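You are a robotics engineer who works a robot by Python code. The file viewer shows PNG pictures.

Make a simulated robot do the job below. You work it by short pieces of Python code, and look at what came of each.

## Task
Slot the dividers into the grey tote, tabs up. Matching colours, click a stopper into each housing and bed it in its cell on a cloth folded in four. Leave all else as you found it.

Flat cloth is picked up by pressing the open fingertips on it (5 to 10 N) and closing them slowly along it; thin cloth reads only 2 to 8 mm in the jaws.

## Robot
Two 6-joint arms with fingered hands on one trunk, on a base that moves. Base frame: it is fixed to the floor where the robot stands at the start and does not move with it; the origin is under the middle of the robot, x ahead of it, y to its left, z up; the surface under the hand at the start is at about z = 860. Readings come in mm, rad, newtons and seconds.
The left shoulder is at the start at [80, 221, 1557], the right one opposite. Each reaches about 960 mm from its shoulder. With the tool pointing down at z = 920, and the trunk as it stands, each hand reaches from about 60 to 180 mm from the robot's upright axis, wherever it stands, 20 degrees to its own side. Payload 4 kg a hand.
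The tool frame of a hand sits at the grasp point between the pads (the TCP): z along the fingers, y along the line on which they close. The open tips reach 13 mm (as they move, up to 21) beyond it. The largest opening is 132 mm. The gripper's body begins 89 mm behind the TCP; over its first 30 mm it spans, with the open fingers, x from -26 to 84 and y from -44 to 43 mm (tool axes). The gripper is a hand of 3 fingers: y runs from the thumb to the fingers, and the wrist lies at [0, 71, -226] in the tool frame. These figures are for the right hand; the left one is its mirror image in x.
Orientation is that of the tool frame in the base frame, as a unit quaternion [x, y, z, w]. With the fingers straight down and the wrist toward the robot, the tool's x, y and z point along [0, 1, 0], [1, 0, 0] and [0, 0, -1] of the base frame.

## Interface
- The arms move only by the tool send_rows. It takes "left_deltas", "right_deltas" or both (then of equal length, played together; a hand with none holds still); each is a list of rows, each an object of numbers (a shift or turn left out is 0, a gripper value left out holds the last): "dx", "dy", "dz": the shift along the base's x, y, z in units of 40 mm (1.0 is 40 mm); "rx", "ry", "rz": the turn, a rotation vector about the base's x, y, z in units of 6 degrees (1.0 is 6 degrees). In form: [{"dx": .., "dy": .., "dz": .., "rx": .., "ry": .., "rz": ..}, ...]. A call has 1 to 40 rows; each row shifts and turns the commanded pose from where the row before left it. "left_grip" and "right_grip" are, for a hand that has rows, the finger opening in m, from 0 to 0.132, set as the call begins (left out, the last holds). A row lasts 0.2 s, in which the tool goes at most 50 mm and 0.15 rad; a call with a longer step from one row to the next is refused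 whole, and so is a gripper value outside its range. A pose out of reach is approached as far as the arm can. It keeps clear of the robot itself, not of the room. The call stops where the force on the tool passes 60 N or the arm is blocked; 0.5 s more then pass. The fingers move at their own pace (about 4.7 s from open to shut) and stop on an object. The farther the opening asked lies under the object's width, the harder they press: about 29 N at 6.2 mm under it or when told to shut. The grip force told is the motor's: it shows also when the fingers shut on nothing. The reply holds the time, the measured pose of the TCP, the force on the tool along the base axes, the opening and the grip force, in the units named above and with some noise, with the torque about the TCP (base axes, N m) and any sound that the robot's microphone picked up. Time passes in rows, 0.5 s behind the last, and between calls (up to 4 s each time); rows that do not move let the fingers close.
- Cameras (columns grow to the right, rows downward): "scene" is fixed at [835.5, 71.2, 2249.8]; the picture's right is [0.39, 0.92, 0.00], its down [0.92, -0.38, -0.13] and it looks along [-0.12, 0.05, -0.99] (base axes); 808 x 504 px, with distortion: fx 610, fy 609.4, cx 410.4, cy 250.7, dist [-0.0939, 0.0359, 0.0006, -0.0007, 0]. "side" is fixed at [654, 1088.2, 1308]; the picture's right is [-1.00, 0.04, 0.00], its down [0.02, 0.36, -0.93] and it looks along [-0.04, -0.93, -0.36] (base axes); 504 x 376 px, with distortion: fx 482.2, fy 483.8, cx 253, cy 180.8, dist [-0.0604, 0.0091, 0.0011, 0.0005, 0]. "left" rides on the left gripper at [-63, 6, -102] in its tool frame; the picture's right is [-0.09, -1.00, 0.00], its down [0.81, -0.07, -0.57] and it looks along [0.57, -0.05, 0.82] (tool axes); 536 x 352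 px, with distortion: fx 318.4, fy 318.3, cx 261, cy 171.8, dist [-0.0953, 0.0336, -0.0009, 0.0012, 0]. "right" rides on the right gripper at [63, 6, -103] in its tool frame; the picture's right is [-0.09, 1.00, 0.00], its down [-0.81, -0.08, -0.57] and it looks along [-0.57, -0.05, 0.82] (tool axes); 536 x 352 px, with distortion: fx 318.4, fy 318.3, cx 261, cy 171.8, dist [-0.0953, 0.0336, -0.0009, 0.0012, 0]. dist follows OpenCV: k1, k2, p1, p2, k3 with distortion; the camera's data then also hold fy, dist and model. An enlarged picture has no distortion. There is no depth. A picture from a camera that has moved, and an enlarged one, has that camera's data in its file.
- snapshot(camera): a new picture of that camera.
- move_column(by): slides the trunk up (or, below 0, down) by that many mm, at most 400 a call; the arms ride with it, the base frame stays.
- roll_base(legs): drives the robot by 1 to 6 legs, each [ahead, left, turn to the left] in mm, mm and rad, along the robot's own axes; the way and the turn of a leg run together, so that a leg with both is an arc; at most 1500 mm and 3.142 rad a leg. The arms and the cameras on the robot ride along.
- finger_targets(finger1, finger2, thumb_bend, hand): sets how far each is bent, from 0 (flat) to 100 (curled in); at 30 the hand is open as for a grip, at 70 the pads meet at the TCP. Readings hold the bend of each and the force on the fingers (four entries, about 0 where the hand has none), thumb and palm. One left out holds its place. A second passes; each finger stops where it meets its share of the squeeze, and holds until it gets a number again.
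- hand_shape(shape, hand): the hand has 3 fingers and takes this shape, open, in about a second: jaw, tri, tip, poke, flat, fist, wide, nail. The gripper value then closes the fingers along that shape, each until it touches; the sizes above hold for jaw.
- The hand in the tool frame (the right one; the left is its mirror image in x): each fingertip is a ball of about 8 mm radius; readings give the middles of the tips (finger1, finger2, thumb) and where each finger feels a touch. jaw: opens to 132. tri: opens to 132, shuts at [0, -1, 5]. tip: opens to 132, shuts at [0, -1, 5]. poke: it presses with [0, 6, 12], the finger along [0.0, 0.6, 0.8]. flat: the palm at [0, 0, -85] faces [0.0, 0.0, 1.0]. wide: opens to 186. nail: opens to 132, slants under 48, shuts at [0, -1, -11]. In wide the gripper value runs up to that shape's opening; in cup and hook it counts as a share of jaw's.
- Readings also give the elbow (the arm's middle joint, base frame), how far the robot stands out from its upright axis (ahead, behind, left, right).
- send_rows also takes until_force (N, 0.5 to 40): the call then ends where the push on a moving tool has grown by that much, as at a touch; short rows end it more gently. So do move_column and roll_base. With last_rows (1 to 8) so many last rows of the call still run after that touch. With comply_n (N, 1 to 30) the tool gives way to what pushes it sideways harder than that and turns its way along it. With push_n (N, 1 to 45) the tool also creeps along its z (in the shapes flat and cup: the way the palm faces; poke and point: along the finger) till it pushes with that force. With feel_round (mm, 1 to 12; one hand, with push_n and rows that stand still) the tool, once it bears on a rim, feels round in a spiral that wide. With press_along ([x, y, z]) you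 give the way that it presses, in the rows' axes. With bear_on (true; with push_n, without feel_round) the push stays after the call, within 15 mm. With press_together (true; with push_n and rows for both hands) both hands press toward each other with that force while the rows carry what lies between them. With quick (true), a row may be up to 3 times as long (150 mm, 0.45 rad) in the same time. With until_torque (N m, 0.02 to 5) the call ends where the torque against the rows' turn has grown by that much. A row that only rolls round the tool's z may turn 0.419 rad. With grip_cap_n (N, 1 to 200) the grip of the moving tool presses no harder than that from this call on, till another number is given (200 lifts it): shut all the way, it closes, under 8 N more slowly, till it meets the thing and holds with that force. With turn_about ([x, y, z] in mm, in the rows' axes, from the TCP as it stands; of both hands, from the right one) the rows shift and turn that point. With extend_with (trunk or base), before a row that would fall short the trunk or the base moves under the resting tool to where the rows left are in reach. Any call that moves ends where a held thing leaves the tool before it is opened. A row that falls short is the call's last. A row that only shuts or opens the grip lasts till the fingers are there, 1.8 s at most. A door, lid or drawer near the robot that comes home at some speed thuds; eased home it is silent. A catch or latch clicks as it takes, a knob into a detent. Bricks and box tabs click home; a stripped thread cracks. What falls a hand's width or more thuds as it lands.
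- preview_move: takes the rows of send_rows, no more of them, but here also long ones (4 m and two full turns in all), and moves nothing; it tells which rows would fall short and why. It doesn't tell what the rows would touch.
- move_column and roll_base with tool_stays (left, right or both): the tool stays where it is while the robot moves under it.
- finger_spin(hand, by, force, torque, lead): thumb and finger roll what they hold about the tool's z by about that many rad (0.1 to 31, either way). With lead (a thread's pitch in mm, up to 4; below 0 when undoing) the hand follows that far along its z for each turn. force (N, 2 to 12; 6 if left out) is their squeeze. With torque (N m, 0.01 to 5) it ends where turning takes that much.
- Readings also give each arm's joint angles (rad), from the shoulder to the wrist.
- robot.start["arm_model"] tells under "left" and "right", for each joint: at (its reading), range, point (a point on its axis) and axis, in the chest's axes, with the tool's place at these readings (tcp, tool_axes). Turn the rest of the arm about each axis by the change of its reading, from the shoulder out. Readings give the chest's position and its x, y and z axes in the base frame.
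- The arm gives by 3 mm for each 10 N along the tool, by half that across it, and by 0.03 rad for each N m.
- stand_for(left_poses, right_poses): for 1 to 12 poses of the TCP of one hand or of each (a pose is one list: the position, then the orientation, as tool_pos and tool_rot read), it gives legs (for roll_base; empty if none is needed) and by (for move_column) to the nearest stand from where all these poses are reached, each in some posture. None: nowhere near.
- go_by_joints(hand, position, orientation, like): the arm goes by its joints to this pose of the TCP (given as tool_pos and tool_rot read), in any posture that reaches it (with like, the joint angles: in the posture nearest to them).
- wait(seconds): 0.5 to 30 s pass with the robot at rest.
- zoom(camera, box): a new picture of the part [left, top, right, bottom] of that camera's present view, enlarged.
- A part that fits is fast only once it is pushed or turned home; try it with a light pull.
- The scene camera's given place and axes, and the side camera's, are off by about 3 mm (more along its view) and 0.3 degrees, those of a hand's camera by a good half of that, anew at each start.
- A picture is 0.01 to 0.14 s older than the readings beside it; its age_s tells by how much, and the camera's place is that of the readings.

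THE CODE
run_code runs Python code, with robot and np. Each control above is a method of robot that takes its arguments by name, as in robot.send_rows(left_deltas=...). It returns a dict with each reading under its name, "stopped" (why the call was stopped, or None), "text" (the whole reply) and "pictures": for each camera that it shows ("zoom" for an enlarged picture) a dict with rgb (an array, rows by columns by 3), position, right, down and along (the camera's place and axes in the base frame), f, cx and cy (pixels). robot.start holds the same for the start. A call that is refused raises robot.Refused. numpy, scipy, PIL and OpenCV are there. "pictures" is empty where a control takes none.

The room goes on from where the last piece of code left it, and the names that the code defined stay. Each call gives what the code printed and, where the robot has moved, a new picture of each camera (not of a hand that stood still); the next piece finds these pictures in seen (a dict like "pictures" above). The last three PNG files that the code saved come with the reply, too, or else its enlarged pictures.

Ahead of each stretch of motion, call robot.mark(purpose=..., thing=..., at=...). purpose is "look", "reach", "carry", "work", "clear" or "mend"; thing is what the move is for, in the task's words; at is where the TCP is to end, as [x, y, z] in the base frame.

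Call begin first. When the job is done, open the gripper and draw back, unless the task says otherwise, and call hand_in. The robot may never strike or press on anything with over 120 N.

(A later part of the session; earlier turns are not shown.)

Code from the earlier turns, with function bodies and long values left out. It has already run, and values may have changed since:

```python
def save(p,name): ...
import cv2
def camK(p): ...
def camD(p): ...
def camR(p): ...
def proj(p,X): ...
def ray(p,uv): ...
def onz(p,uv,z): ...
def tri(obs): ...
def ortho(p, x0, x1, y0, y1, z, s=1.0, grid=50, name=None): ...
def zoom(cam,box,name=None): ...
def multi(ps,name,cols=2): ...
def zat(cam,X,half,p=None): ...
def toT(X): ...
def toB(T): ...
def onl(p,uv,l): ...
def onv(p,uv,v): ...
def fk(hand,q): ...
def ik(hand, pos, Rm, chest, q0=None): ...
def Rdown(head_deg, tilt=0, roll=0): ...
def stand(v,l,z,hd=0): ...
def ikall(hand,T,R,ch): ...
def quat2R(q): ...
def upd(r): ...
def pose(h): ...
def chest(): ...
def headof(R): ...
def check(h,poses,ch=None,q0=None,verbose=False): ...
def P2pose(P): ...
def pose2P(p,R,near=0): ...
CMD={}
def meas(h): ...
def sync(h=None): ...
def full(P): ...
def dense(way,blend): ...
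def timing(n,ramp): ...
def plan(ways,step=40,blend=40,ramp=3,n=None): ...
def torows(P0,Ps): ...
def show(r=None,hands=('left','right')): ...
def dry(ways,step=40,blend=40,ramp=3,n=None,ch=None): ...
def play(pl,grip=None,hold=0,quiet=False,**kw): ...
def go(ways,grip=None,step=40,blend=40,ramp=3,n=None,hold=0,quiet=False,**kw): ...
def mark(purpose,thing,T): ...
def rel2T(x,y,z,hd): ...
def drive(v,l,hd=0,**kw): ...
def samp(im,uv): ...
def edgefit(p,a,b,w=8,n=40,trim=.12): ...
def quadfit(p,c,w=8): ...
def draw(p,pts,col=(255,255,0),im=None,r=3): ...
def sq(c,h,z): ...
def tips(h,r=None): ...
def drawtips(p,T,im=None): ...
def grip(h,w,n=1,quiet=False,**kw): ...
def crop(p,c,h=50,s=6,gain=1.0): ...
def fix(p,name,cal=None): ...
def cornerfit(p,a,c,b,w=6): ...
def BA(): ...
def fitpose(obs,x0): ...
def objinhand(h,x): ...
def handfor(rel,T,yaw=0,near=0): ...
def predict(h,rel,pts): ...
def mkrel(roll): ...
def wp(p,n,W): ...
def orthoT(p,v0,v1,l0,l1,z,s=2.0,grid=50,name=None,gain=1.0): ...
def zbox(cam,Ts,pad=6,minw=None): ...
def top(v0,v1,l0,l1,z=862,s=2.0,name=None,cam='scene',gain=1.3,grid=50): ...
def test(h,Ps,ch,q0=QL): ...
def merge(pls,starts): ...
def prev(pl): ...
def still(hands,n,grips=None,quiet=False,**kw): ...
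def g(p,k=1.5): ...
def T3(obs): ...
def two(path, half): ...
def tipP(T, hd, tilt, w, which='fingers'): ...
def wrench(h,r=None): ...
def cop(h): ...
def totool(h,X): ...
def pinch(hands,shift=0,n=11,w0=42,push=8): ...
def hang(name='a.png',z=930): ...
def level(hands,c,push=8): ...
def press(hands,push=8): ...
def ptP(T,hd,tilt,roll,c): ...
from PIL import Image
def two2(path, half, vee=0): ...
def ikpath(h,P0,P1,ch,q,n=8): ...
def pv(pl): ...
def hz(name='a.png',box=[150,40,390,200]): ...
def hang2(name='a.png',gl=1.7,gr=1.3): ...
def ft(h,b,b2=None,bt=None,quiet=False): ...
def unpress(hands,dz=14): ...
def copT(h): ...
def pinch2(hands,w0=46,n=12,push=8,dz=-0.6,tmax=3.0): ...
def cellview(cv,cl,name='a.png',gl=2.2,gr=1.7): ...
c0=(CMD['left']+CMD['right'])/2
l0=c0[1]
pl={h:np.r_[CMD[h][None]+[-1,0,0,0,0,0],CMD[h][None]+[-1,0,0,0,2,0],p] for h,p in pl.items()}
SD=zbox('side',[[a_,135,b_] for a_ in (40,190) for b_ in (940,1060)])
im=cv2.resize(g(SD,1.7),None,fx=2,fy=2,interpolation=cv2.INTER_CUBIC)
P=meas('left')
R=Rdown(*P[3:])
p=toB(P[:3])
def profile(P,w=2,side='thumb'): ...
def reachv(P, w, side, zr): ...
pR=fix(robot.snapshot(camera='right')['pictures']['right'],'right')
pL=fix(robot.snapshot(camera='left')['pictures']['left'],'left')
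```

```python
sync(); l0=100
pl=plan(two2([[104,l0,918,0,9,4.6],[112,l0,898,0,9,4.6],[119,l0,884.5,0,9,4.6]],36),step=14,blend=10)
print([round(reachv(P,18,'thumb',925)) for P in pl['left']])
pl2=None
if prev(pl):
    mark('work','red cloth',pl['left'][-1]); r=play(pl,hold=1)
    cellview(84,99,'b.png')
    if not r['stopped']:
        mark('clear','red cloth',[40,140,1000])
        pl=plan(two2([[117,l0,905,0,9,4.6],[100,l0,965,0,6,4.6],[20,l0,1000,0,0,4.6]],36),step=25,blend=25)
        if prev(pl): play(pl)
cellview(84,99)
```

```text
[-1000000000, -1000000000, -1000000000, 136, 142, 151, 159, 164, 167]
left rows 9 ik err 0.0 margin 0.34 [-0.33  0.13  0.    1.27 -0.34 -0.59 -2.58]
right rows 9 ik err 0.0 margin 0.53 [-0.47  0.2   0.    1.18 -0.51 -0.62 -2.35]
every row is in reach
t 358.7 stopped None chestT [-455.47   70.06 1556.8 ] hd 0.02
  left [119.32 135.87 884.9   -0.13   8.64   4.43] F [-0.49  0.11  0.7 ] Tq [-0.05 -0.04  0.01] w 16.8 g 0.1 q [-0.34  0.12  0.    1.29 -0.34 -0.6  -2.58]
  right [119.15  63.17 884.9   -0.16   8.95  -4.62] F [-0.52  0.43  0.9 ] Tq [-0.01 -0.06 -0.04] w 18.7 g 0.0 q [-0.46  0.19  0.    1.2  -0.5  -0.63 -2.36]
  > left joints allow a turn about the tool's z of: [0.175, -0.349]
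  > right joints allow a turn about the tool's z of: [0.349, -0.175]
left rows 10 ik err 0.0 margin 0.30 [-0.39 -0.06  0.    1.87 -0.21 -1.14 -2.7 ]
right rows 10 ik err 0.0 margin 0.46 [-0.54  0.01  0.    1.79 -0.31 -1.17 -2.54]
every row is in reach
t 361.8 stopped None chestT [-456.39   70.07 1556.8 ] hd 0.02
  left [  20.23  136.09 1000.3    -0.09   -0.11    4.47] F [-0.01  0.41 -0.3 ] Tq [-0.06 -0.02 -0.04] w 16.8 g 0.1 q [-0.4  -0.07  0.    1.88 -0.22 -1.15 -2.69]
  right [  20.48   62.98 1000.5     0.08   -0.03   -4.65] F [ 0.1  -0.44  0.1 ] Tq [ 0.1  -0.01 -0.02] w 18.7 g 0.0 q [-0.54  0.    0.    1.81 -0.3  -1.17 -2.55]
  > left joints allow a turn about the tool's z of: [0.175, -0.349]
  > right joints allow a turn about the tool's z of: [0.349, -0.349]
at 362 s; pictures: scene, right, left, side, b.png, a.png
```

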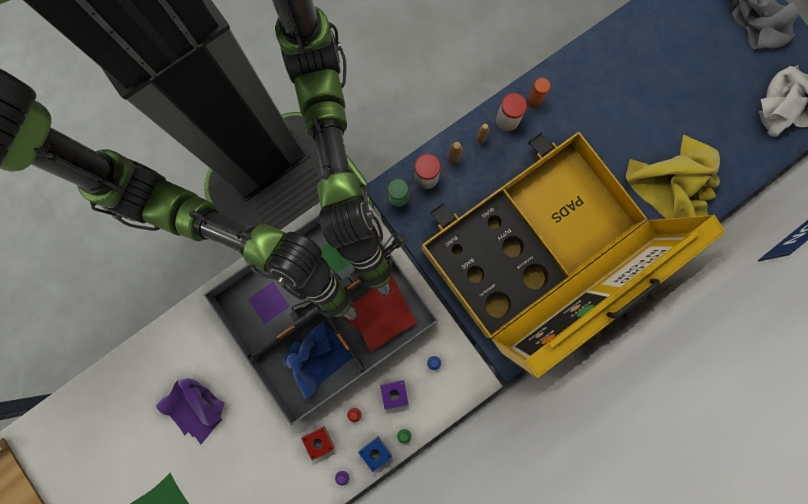

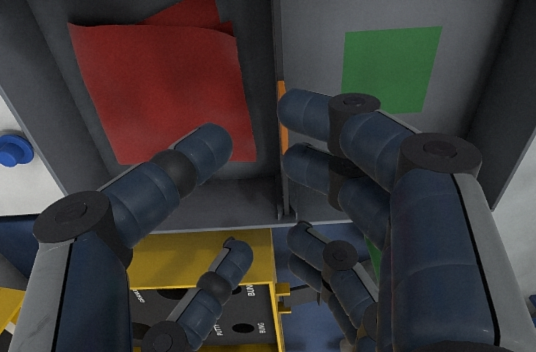

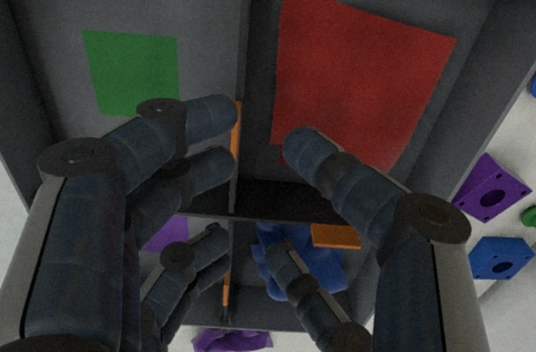

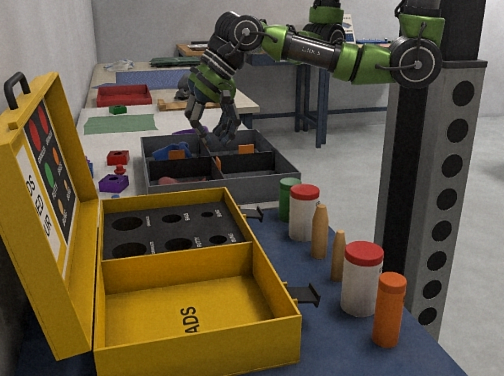

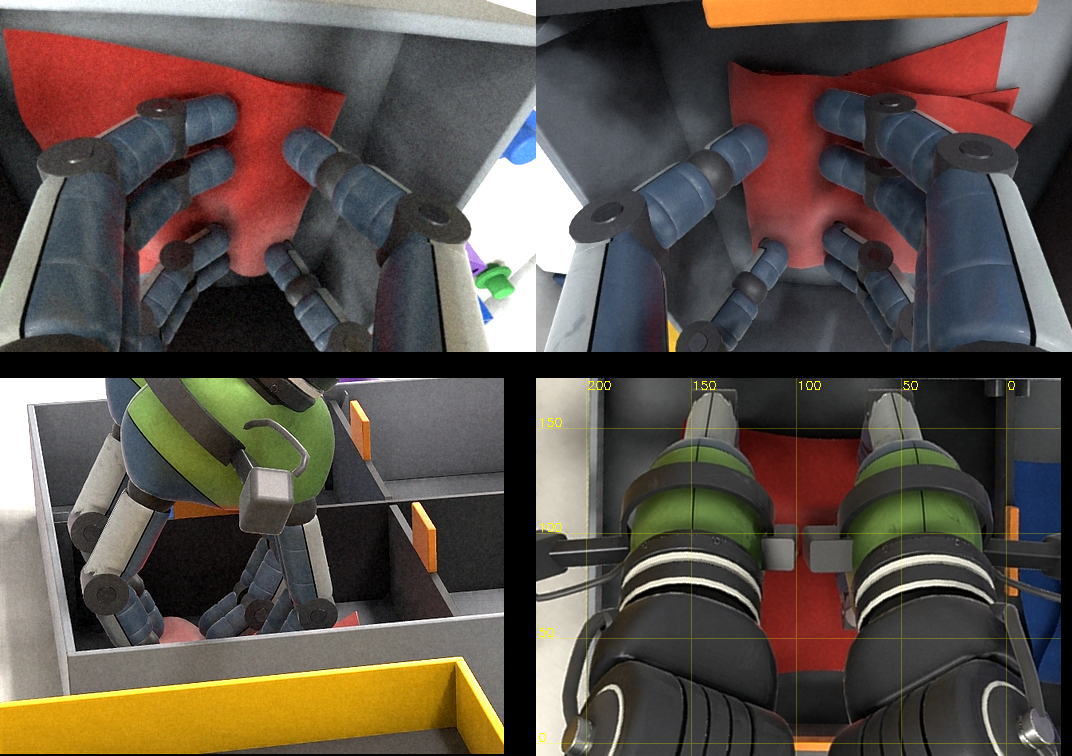

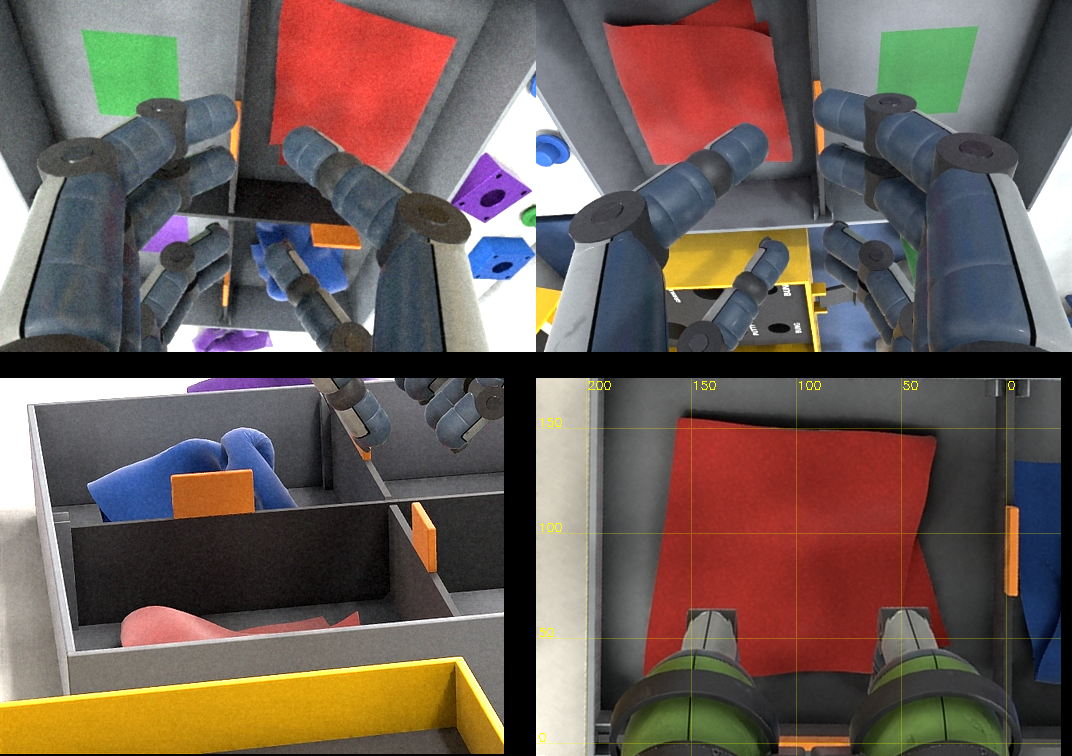

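```python
top(0,180,-200,10,880,5,'b1.png',gain=2.0)
top(-80,110,-460,-270,872,5,'p1.png',gain=1.7)
a=zoom('left',[220,200,400,320]); SD=zbox('side',[[a_,-90,b_] for a_ in (10,160) for b_ in (880,940)]); SP=zbox('side',[[a_,-360,b_] for a_ in (-70,100) for b_ in (860,900)]); b=zoom('left',[170,290,290,352])
multi([g(a,3),g(SD,2),g(SP,1.8),g(b,2.2)],'a.png')
```

```text
at 362 s; pictures: b1.png, p1.png, a.png
```

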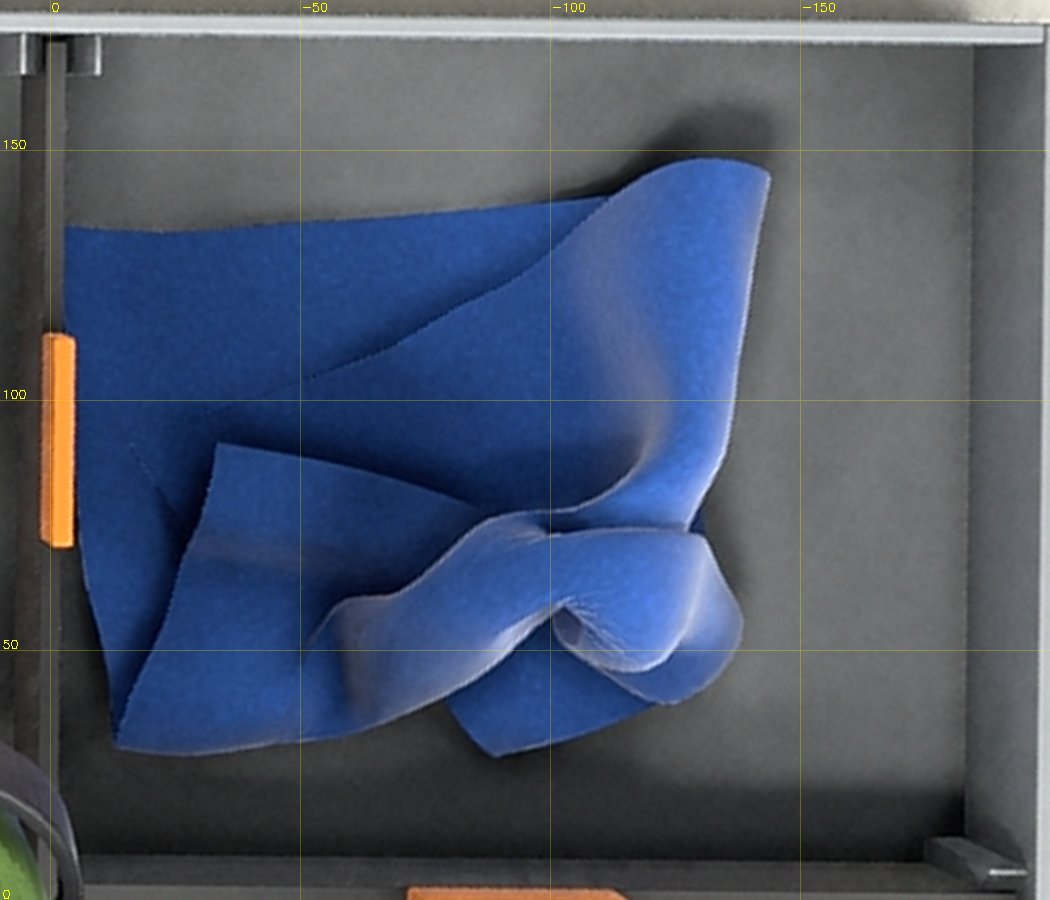

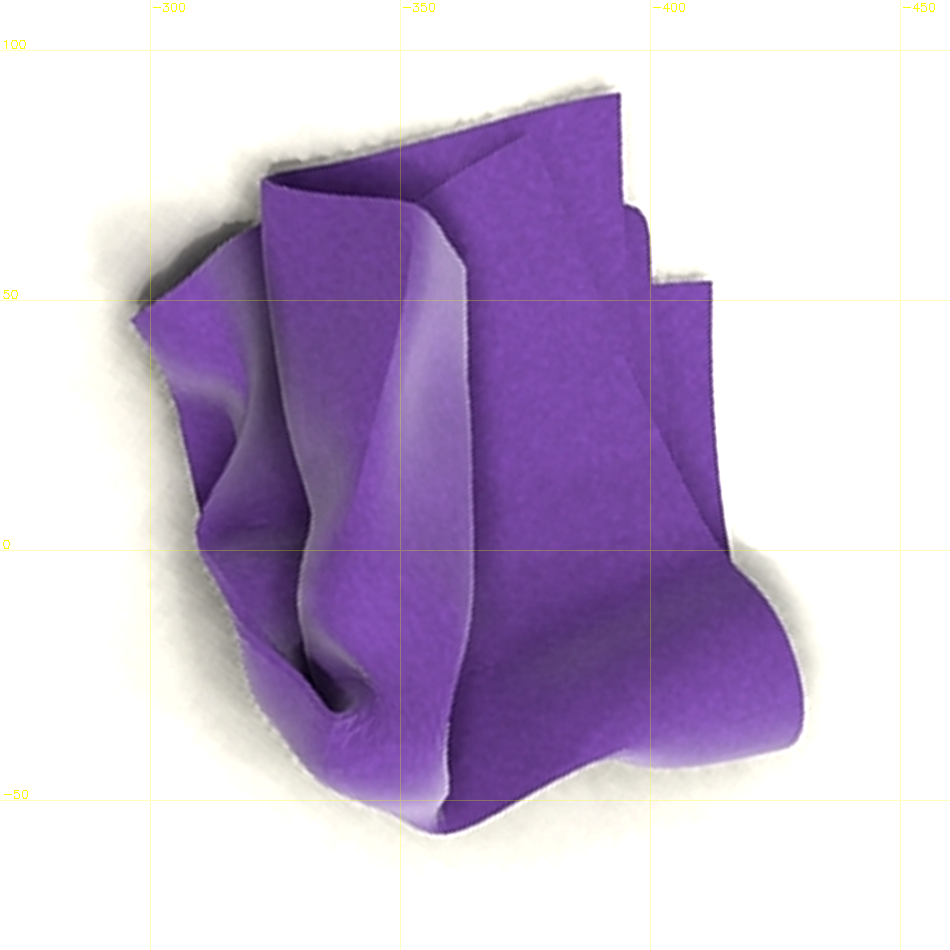

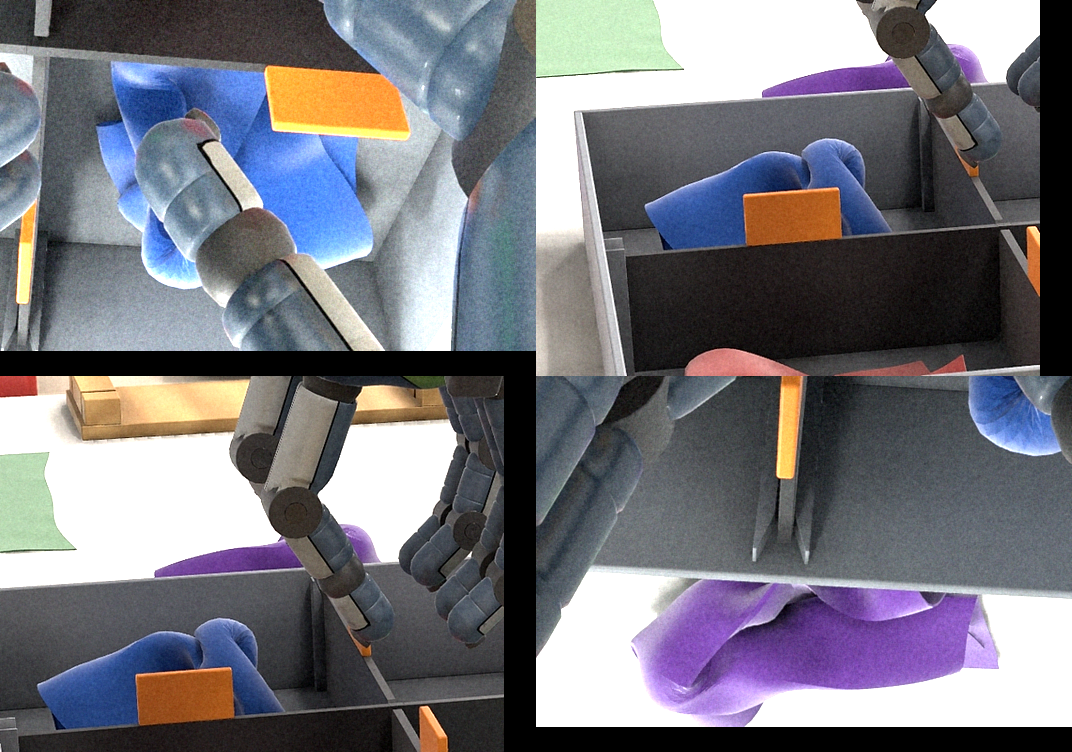

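```python
mark('mend','purple cloth',[52,-378,880])
drive(-456,-455)
top(-80,110,-460,-270,868,4,'p1.png',gain=1.6)
```

```text
t 365.6 stopped None chestT [-453.29 -468.27 1556.8 ] hd 0.44
  left [  22.53 -399.09  999.9     0.32   -0.11    4.31] F [0.12 0.07 0.  ] Tq [-0.02  0.01  0.  ] w 16.8 g 0.1 q [-0.4  -0.07  0.    1.88 -0.22 -1.15 -2.69]
  right [  23.62 -471.67 1000.3     0.49   -0.01   -4.65] F [ 0.25 -0.26  0.3 ] Tq [ 0.05  0.03 -0.03] w 18.7 g 0.0 q [-0.54  0.    0.    1.81 -0.3  -1.17 -2.55]
at 366 s; pictures: scene, right, left, side, p1.png
```

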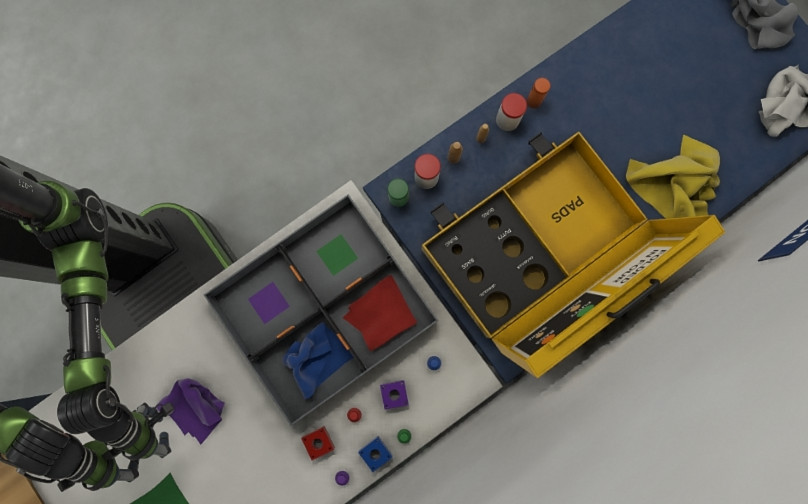

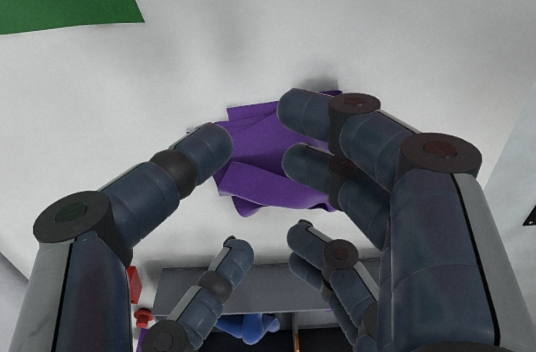

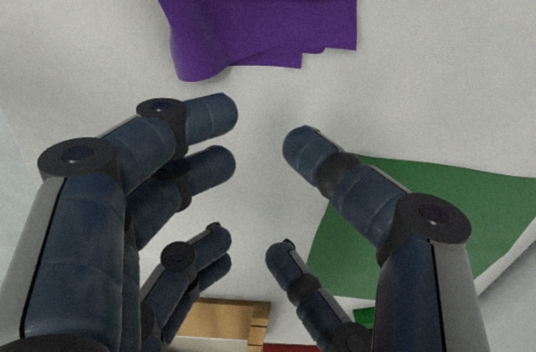

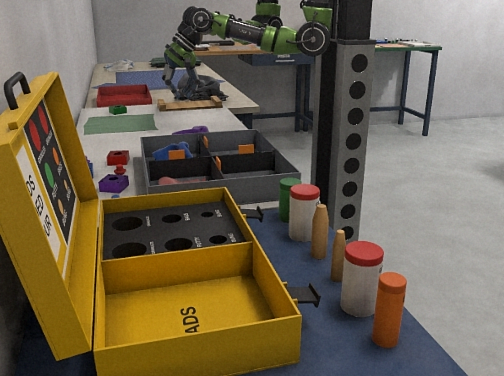

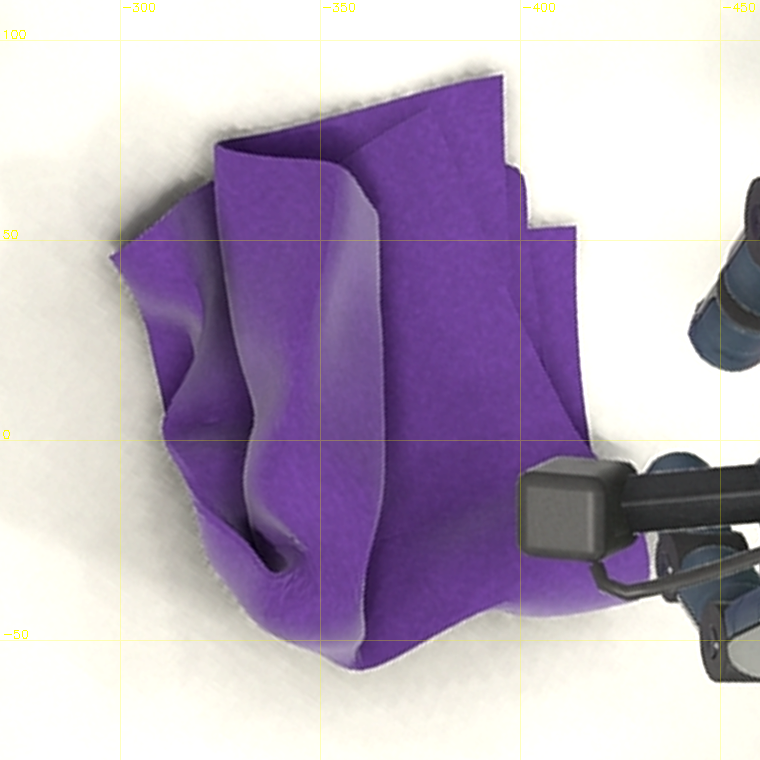

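```python
sync()
PL=np.array([48,-380,881,8,-0.8,0])
pl=plan({'left':[PL+[0,0,45,0,0,0],PL],'right':[[10,-600,1000,0,0,-2],[-10,-700,1000,-5,0,0]]},step=32,blend=35)
if prev(pl):
    mark('mend','purple cloth',PL); play(pl,grip={'left':28,'right':32},hold=1)
    c=press(['left'])
    pL=robot.snapshot(camera='left')['pictures']['left']
    pinch(['left'],n=9,w0=28)
    multi([g(pL,2.2),g(zoom('left',[140,20,400,190]),2.2),g(zbox('right',[[v_,-380,z_] for v_ in (-60,120) for z_ in (860,920)]),1.6),top(-70,110,-480,-270,868,2,gain=1.6)],'a.png')
```

```text
left rows 11 ik err 0.0 margin 0.31 [-0.38  0.04  0.    1.42 -0.41 -0.88 -2.46]
right rows 11 ik err 7.4 margin 0.00 [-0.01 -0.23  0.    2.03 -0.11 -1.11 -3.  ]
right hand would fall short: row 10 (row 10: joint 6 at its end (1 is at the shoulder); short by 10.0 mm and 0.0 rad; no clear posture reaches the last pose from here; it does with the base 71.0 mm ahead and 71.0 to the left; it does with the tool turned by [0.035, -0.262, 0.0] rad about the base axes; with extend_with the robot looks for a place from which the rows are in reach)
at 366 s; pictures: scene, side
```

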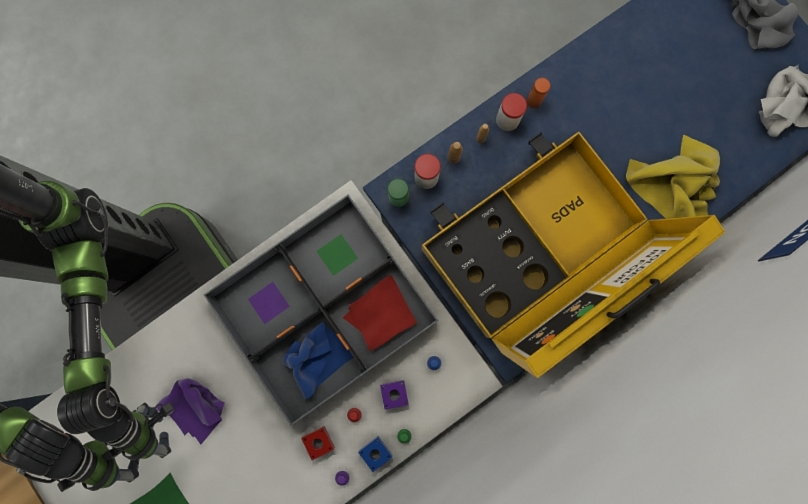

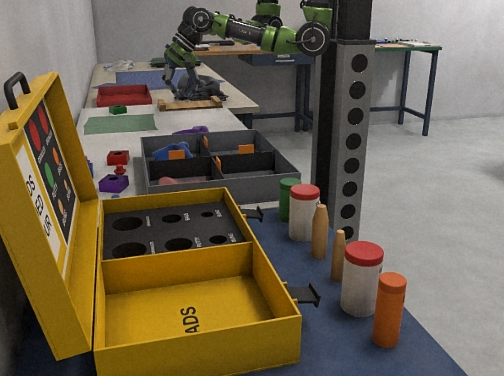

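```python
pl=plan({'left':[PL+[0,0,45,0,0,0],PL],'right':[[10,-600,1000,-8,0,-2],[-10,-700,1000,-20,0,0]]},step=32,blend=35)
if prev(pl):
    mark('mend','purple cloth',PL); play(pl,grip={'left':28,'right':32},hold=1)
    c=press(['left'])
    pL=robot.snapshot(camera='left')['pictures']['left']
    pinch(['left'],n=9,w0=28)
    multi([g(pL,2.2),g(zoom('left',[140,20,400,190]),2.2),g(zbox('right',[[v_,-380,z_] for v_ in (-60,120) for z_ in (860,920)]),1.6),top(-70,110,-480,-270,868,2,gain=1.6)],'a.png')
```

```text
left rows 11 ik err 0.0 margin 0.31 [-0.38  0.04  0.    1.42 -0.41 -0.88 -2.46]
right rows 11 ik err 0.0 margin 0.28 [-0.04 -0.21  0.    2.02 -0.27 -1.16 -2.72]
every row is in reach
t 368.2 stopped None chestT [-453.54 -468.01 1556.8 ] hd 0.44
  left [  48.12 -379.43  881.7     8.1    -0.83    0.01] F [-0.11 -0.49 -0.3 ] Tq [ 0.06 -0.05  0.03] w 26.5 g 0.0 q [-0.39  0.03  0.    1.44 -0.41 -0.89 -2.45]
  right [ -10.42 -699.12  999.8   -19.9    -0.26   -0.23] F [0.12 0.07 0.  ] Tq [-0.01 -0.02 -0.01] w 32.4 g 0.1 q [-0.03 -0.22  0.    2.03 -0.27 -1.16 -2.73]
  > left joints allow a turn about the tool's z of: [0.349, -5.76]
  > right joints allow a turn about the tool's z of: [1.396, -0.175]
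{'left': (np.float64(5.0), np.float64(-8.2), array([  48.83, -379.9 ,  876.3 ,    8.1 ,   -0.6 ,    0.13]))}
t 373.8 stopped None chestT [-454.19 -468.16 1556.8 ] hd 0.44
  left [  49.15 -380.29  875.      8.1    -0.51    0.07] F [ 0.13 -0.75  7.4 ] Tq [ 0.12 -0.15  0.03] w 0.0 g 25.2 q [-0.39  0.04  0.    1.41 -0.43 -0.87 -2.44]
  > left joints allow a turn about the tool's z of: [0.349, -5.76]
left [[-11.8, 1.6, 3.8], [12.0, 1.0, 2.7], [0.2, -9.2, 3.1]]
at 374 s; pictures: scene, right, left, side, a.png
```

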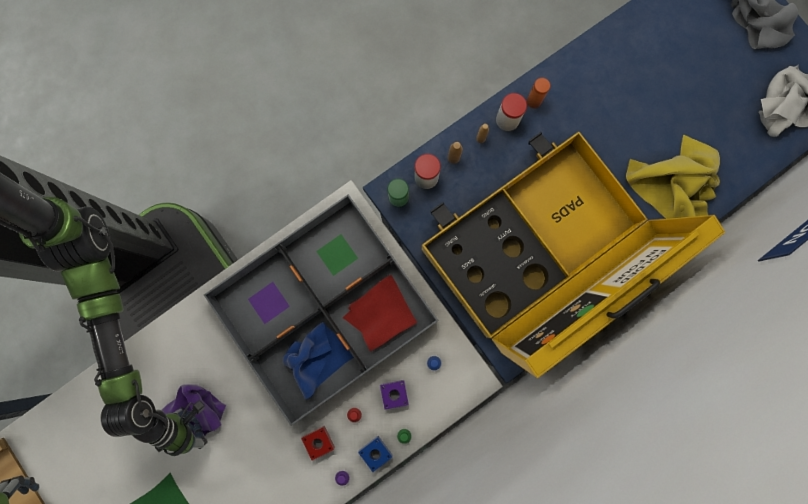

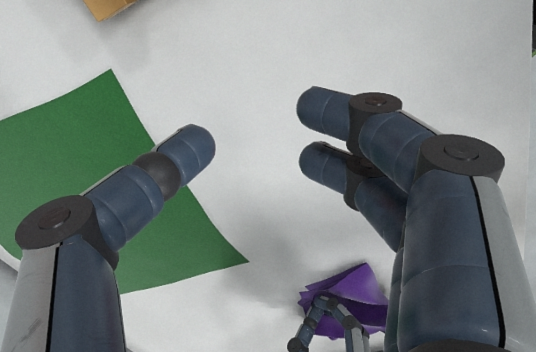

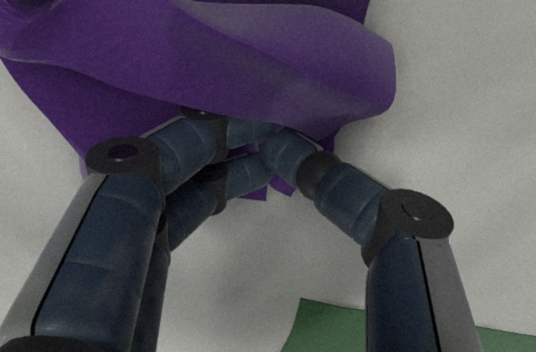

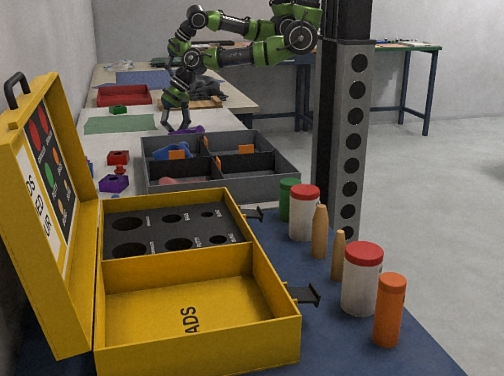

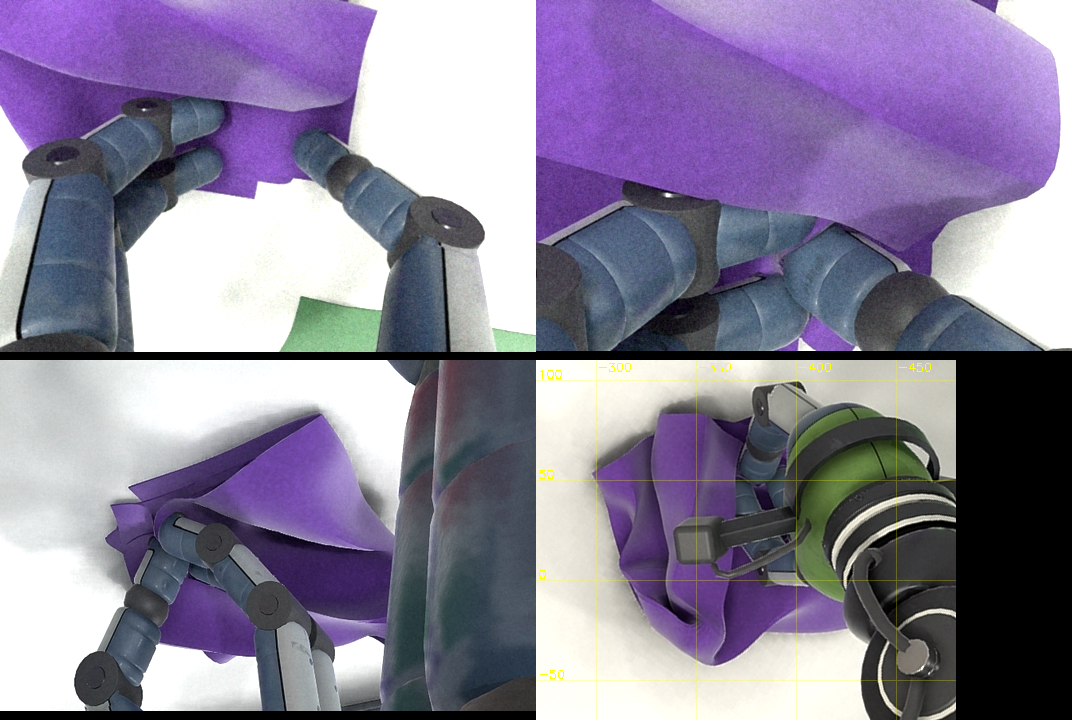

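```python
sync('left')
r=go({'left':[CMD['left']+[0,-5,55,0,0,0]]},step=14)
multi([g(robot.snapshot(camera='left')['pictures']['left'],2.0),g(zbox('side',[[v_,-380,z_] for v_ in (-60,120) for z_ in (860,950)]),1.7),g(zbox('right',[[v_,-380,z_] for v_ in (-60,120) for z_ in (860,920)]),1.6),top(-70,110,-480,-270,868,2,gain=1.6)],'a.png')
print(r['left_fingertips'])
```

```text
t 376.2 stopped None chestT [-453.54 -468.01 1556.8 ] hd 0.44
  left [  48.02 -384.65  925.9     8.1    -0.6     0.13] F [-0.73 -1.37 -0.6 ] Tq [ 0.21 -0.13  0.02] w 0.0 g 25.2 q [-0.4   0.01  0.    1.58 -0.39 -1.01 -2.5 ]
  > left joints allow a turn about the tool's z of: [0.349, -1.745]
[[-11.8, 1.6, 3.8], [12.0, 1.0, 2.7], [0.2, -9.2, 3.1]]
at 376 s; pictures: scene, left, side, a.png
```

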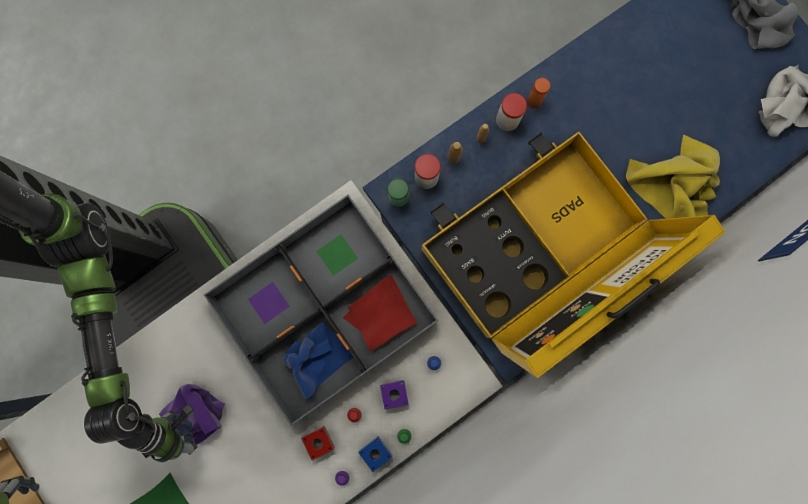

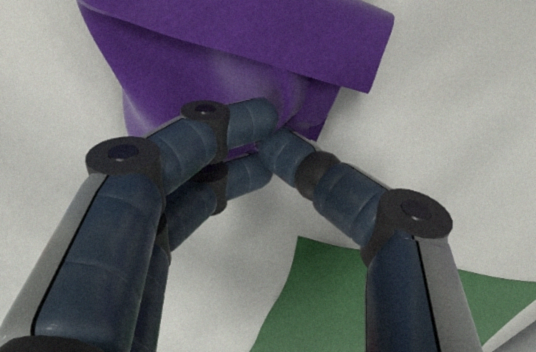

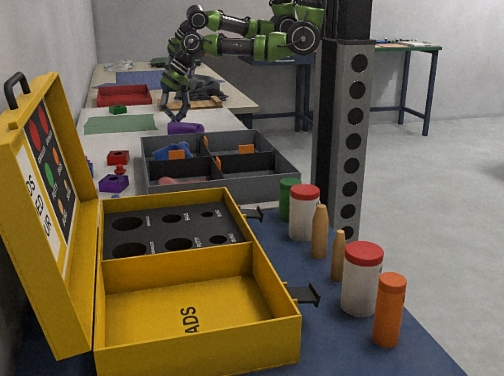

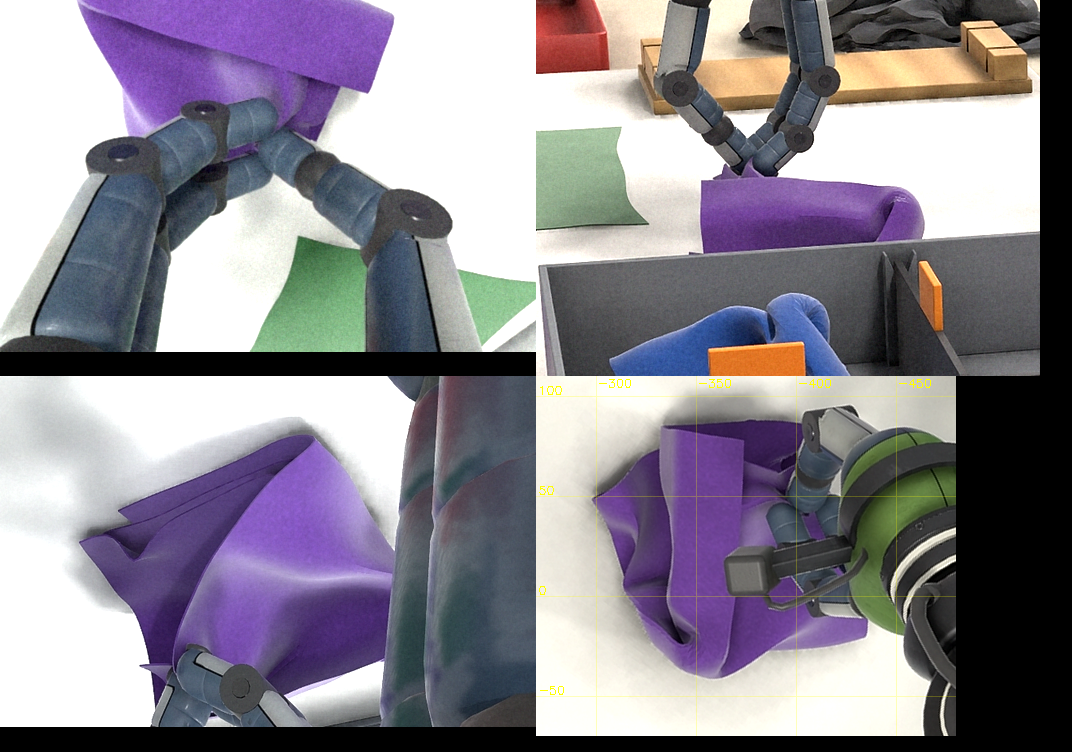

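```python
pl=plan({'left':[[35,-400,1030,8,5,0],[0,-430,1215,8,15,0]]},step=28,blend=60)
if prev(pl):
    mark('mend','purple cloth',pl['left'][-1]); r=play(pl,hold=2)
def hang3(h='left',name='a.png',L=350):
    P=meas(h); v,l=P[:2]
    SD=zbox('side',[[a,l,b] for a in (v-100,v+100) for b in (P[2]-L,P[2]+20)])
    SC=zbox('scene',[[a,b,P[2]-L*.7] for a in (v-110,v+110) for b in (l-110,l+110)])
    pL=fix(robot.snapshot(camera='left')['pictures']['left'],'left'); pR=fix(robot.snapshot(camera='right')['pictures']['right'],'right')
    multi([g(pL,1.8),g(pR,1.4),g(SD,1.7),g(SC,1.5)],name); return SD,SC,pL,pR
V=hang3()
```

```text
left rows 14 ik err 0.0 margin 0.23 [-0.67  0.07  0.    2.33 -0.63 -1.62 -2.63]
every row is in reach
t 379.8 stopped None chestT [-453.68 -468.18 1556.8 ] hd 0.44
  left [  -0.49 -428.8  1211.      7.95   14.73   -0.06] F [-0.56 -0.18  0.  ] Tq [-0.03 -0.05 -0.01] w 0.0 g 24.6 q [-0.68  0.06  0.    2.34 -0.64 -1.62 -2.63]
  > left joints allow a turn about the tool's z of: [0.349, -0.698]
at 383 s; pictures: scene, left, side, a.png
```

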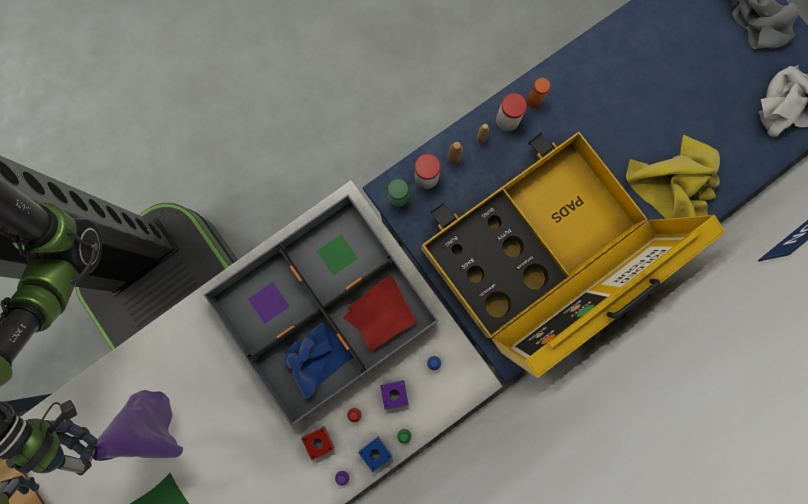

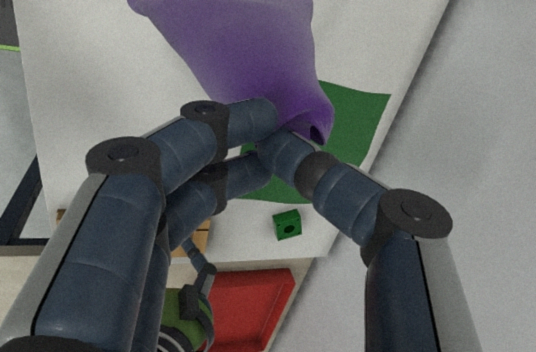

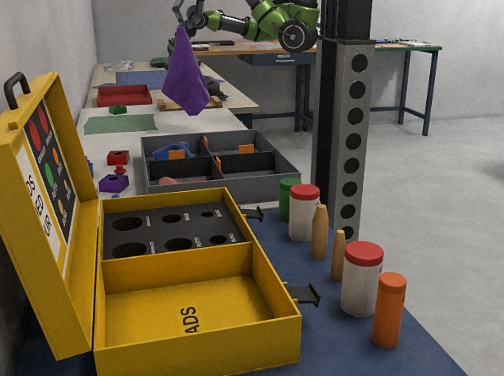

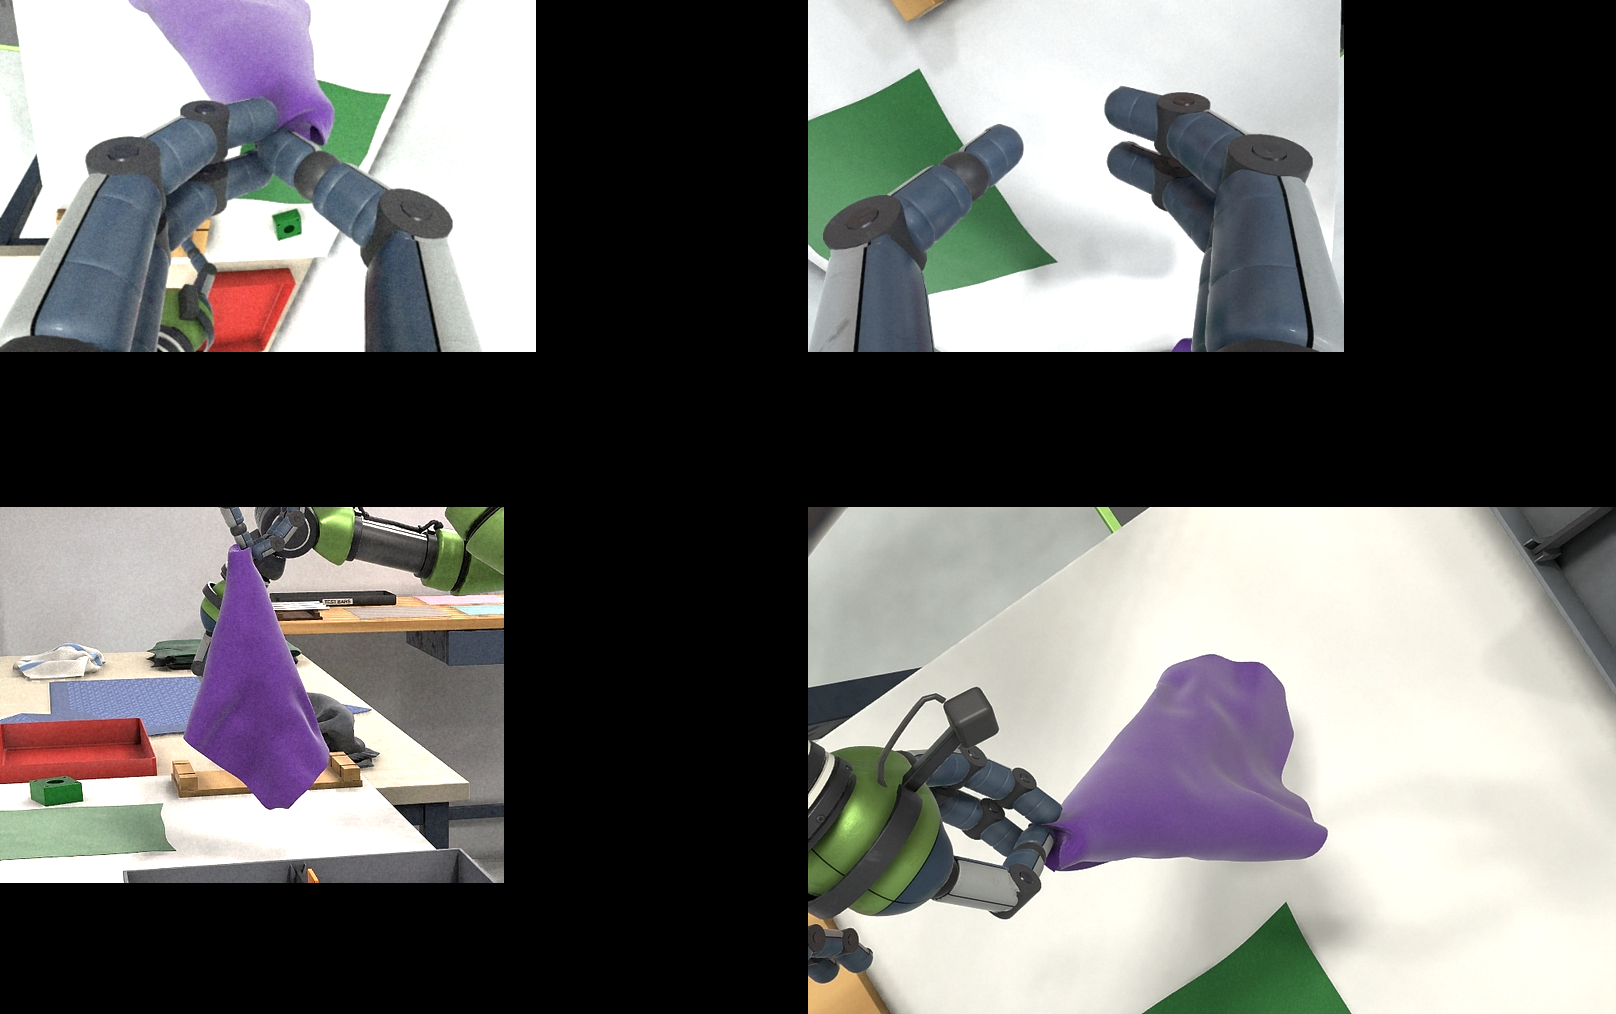

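```python
pl=plan({'left':[[-20,-500,1195,12,15,0],[-22,-548,1150,14,14,0],[-22,-480,1070,12,10,0],[-22,-385,965,10,5,6],[-22,-315,908,10,0,12],[-22,-285,900,10,0,14]]},step=30,blend=35)
if prev(pl):
    mark('mend','purple cloth',pl['left'][-1]); r=play(pl,hold=1)
top(-180,130,-640,-250,868,3,'cl.png',gain=1.6)
multi([g(robot.snapshot(camera='left')['pictures']['left'],1.8),g(robot.snapshot(camera='right')['pictures']['right'],1.4)],'a.png')
```

```text
left rows 20 ik err 0.0 margin 0.05 [ 0.01 -0.26  0.    1.74  0.12 -0.76 -2.95]
every row is in reach
t 388.8 stopped None chestT [-454.15 -467.55 1556.8 ] hd 0.44
  left [ -22.7  -283.13  895.5     9.74   -0.14   13.73] F [-0.42 -0.93 -1.2 ] Tq [ 0.11 -0.15  0.05] w 0.0 g 25.4 q [ 0.01 -0.26  0.    1.74  0.12 -0.76 -2.96]
  > left joints allow a turn about the tool's z of: [0.0, -2.269]
at 389 s; pictures: scene, left, side, cl.png, a.png
```

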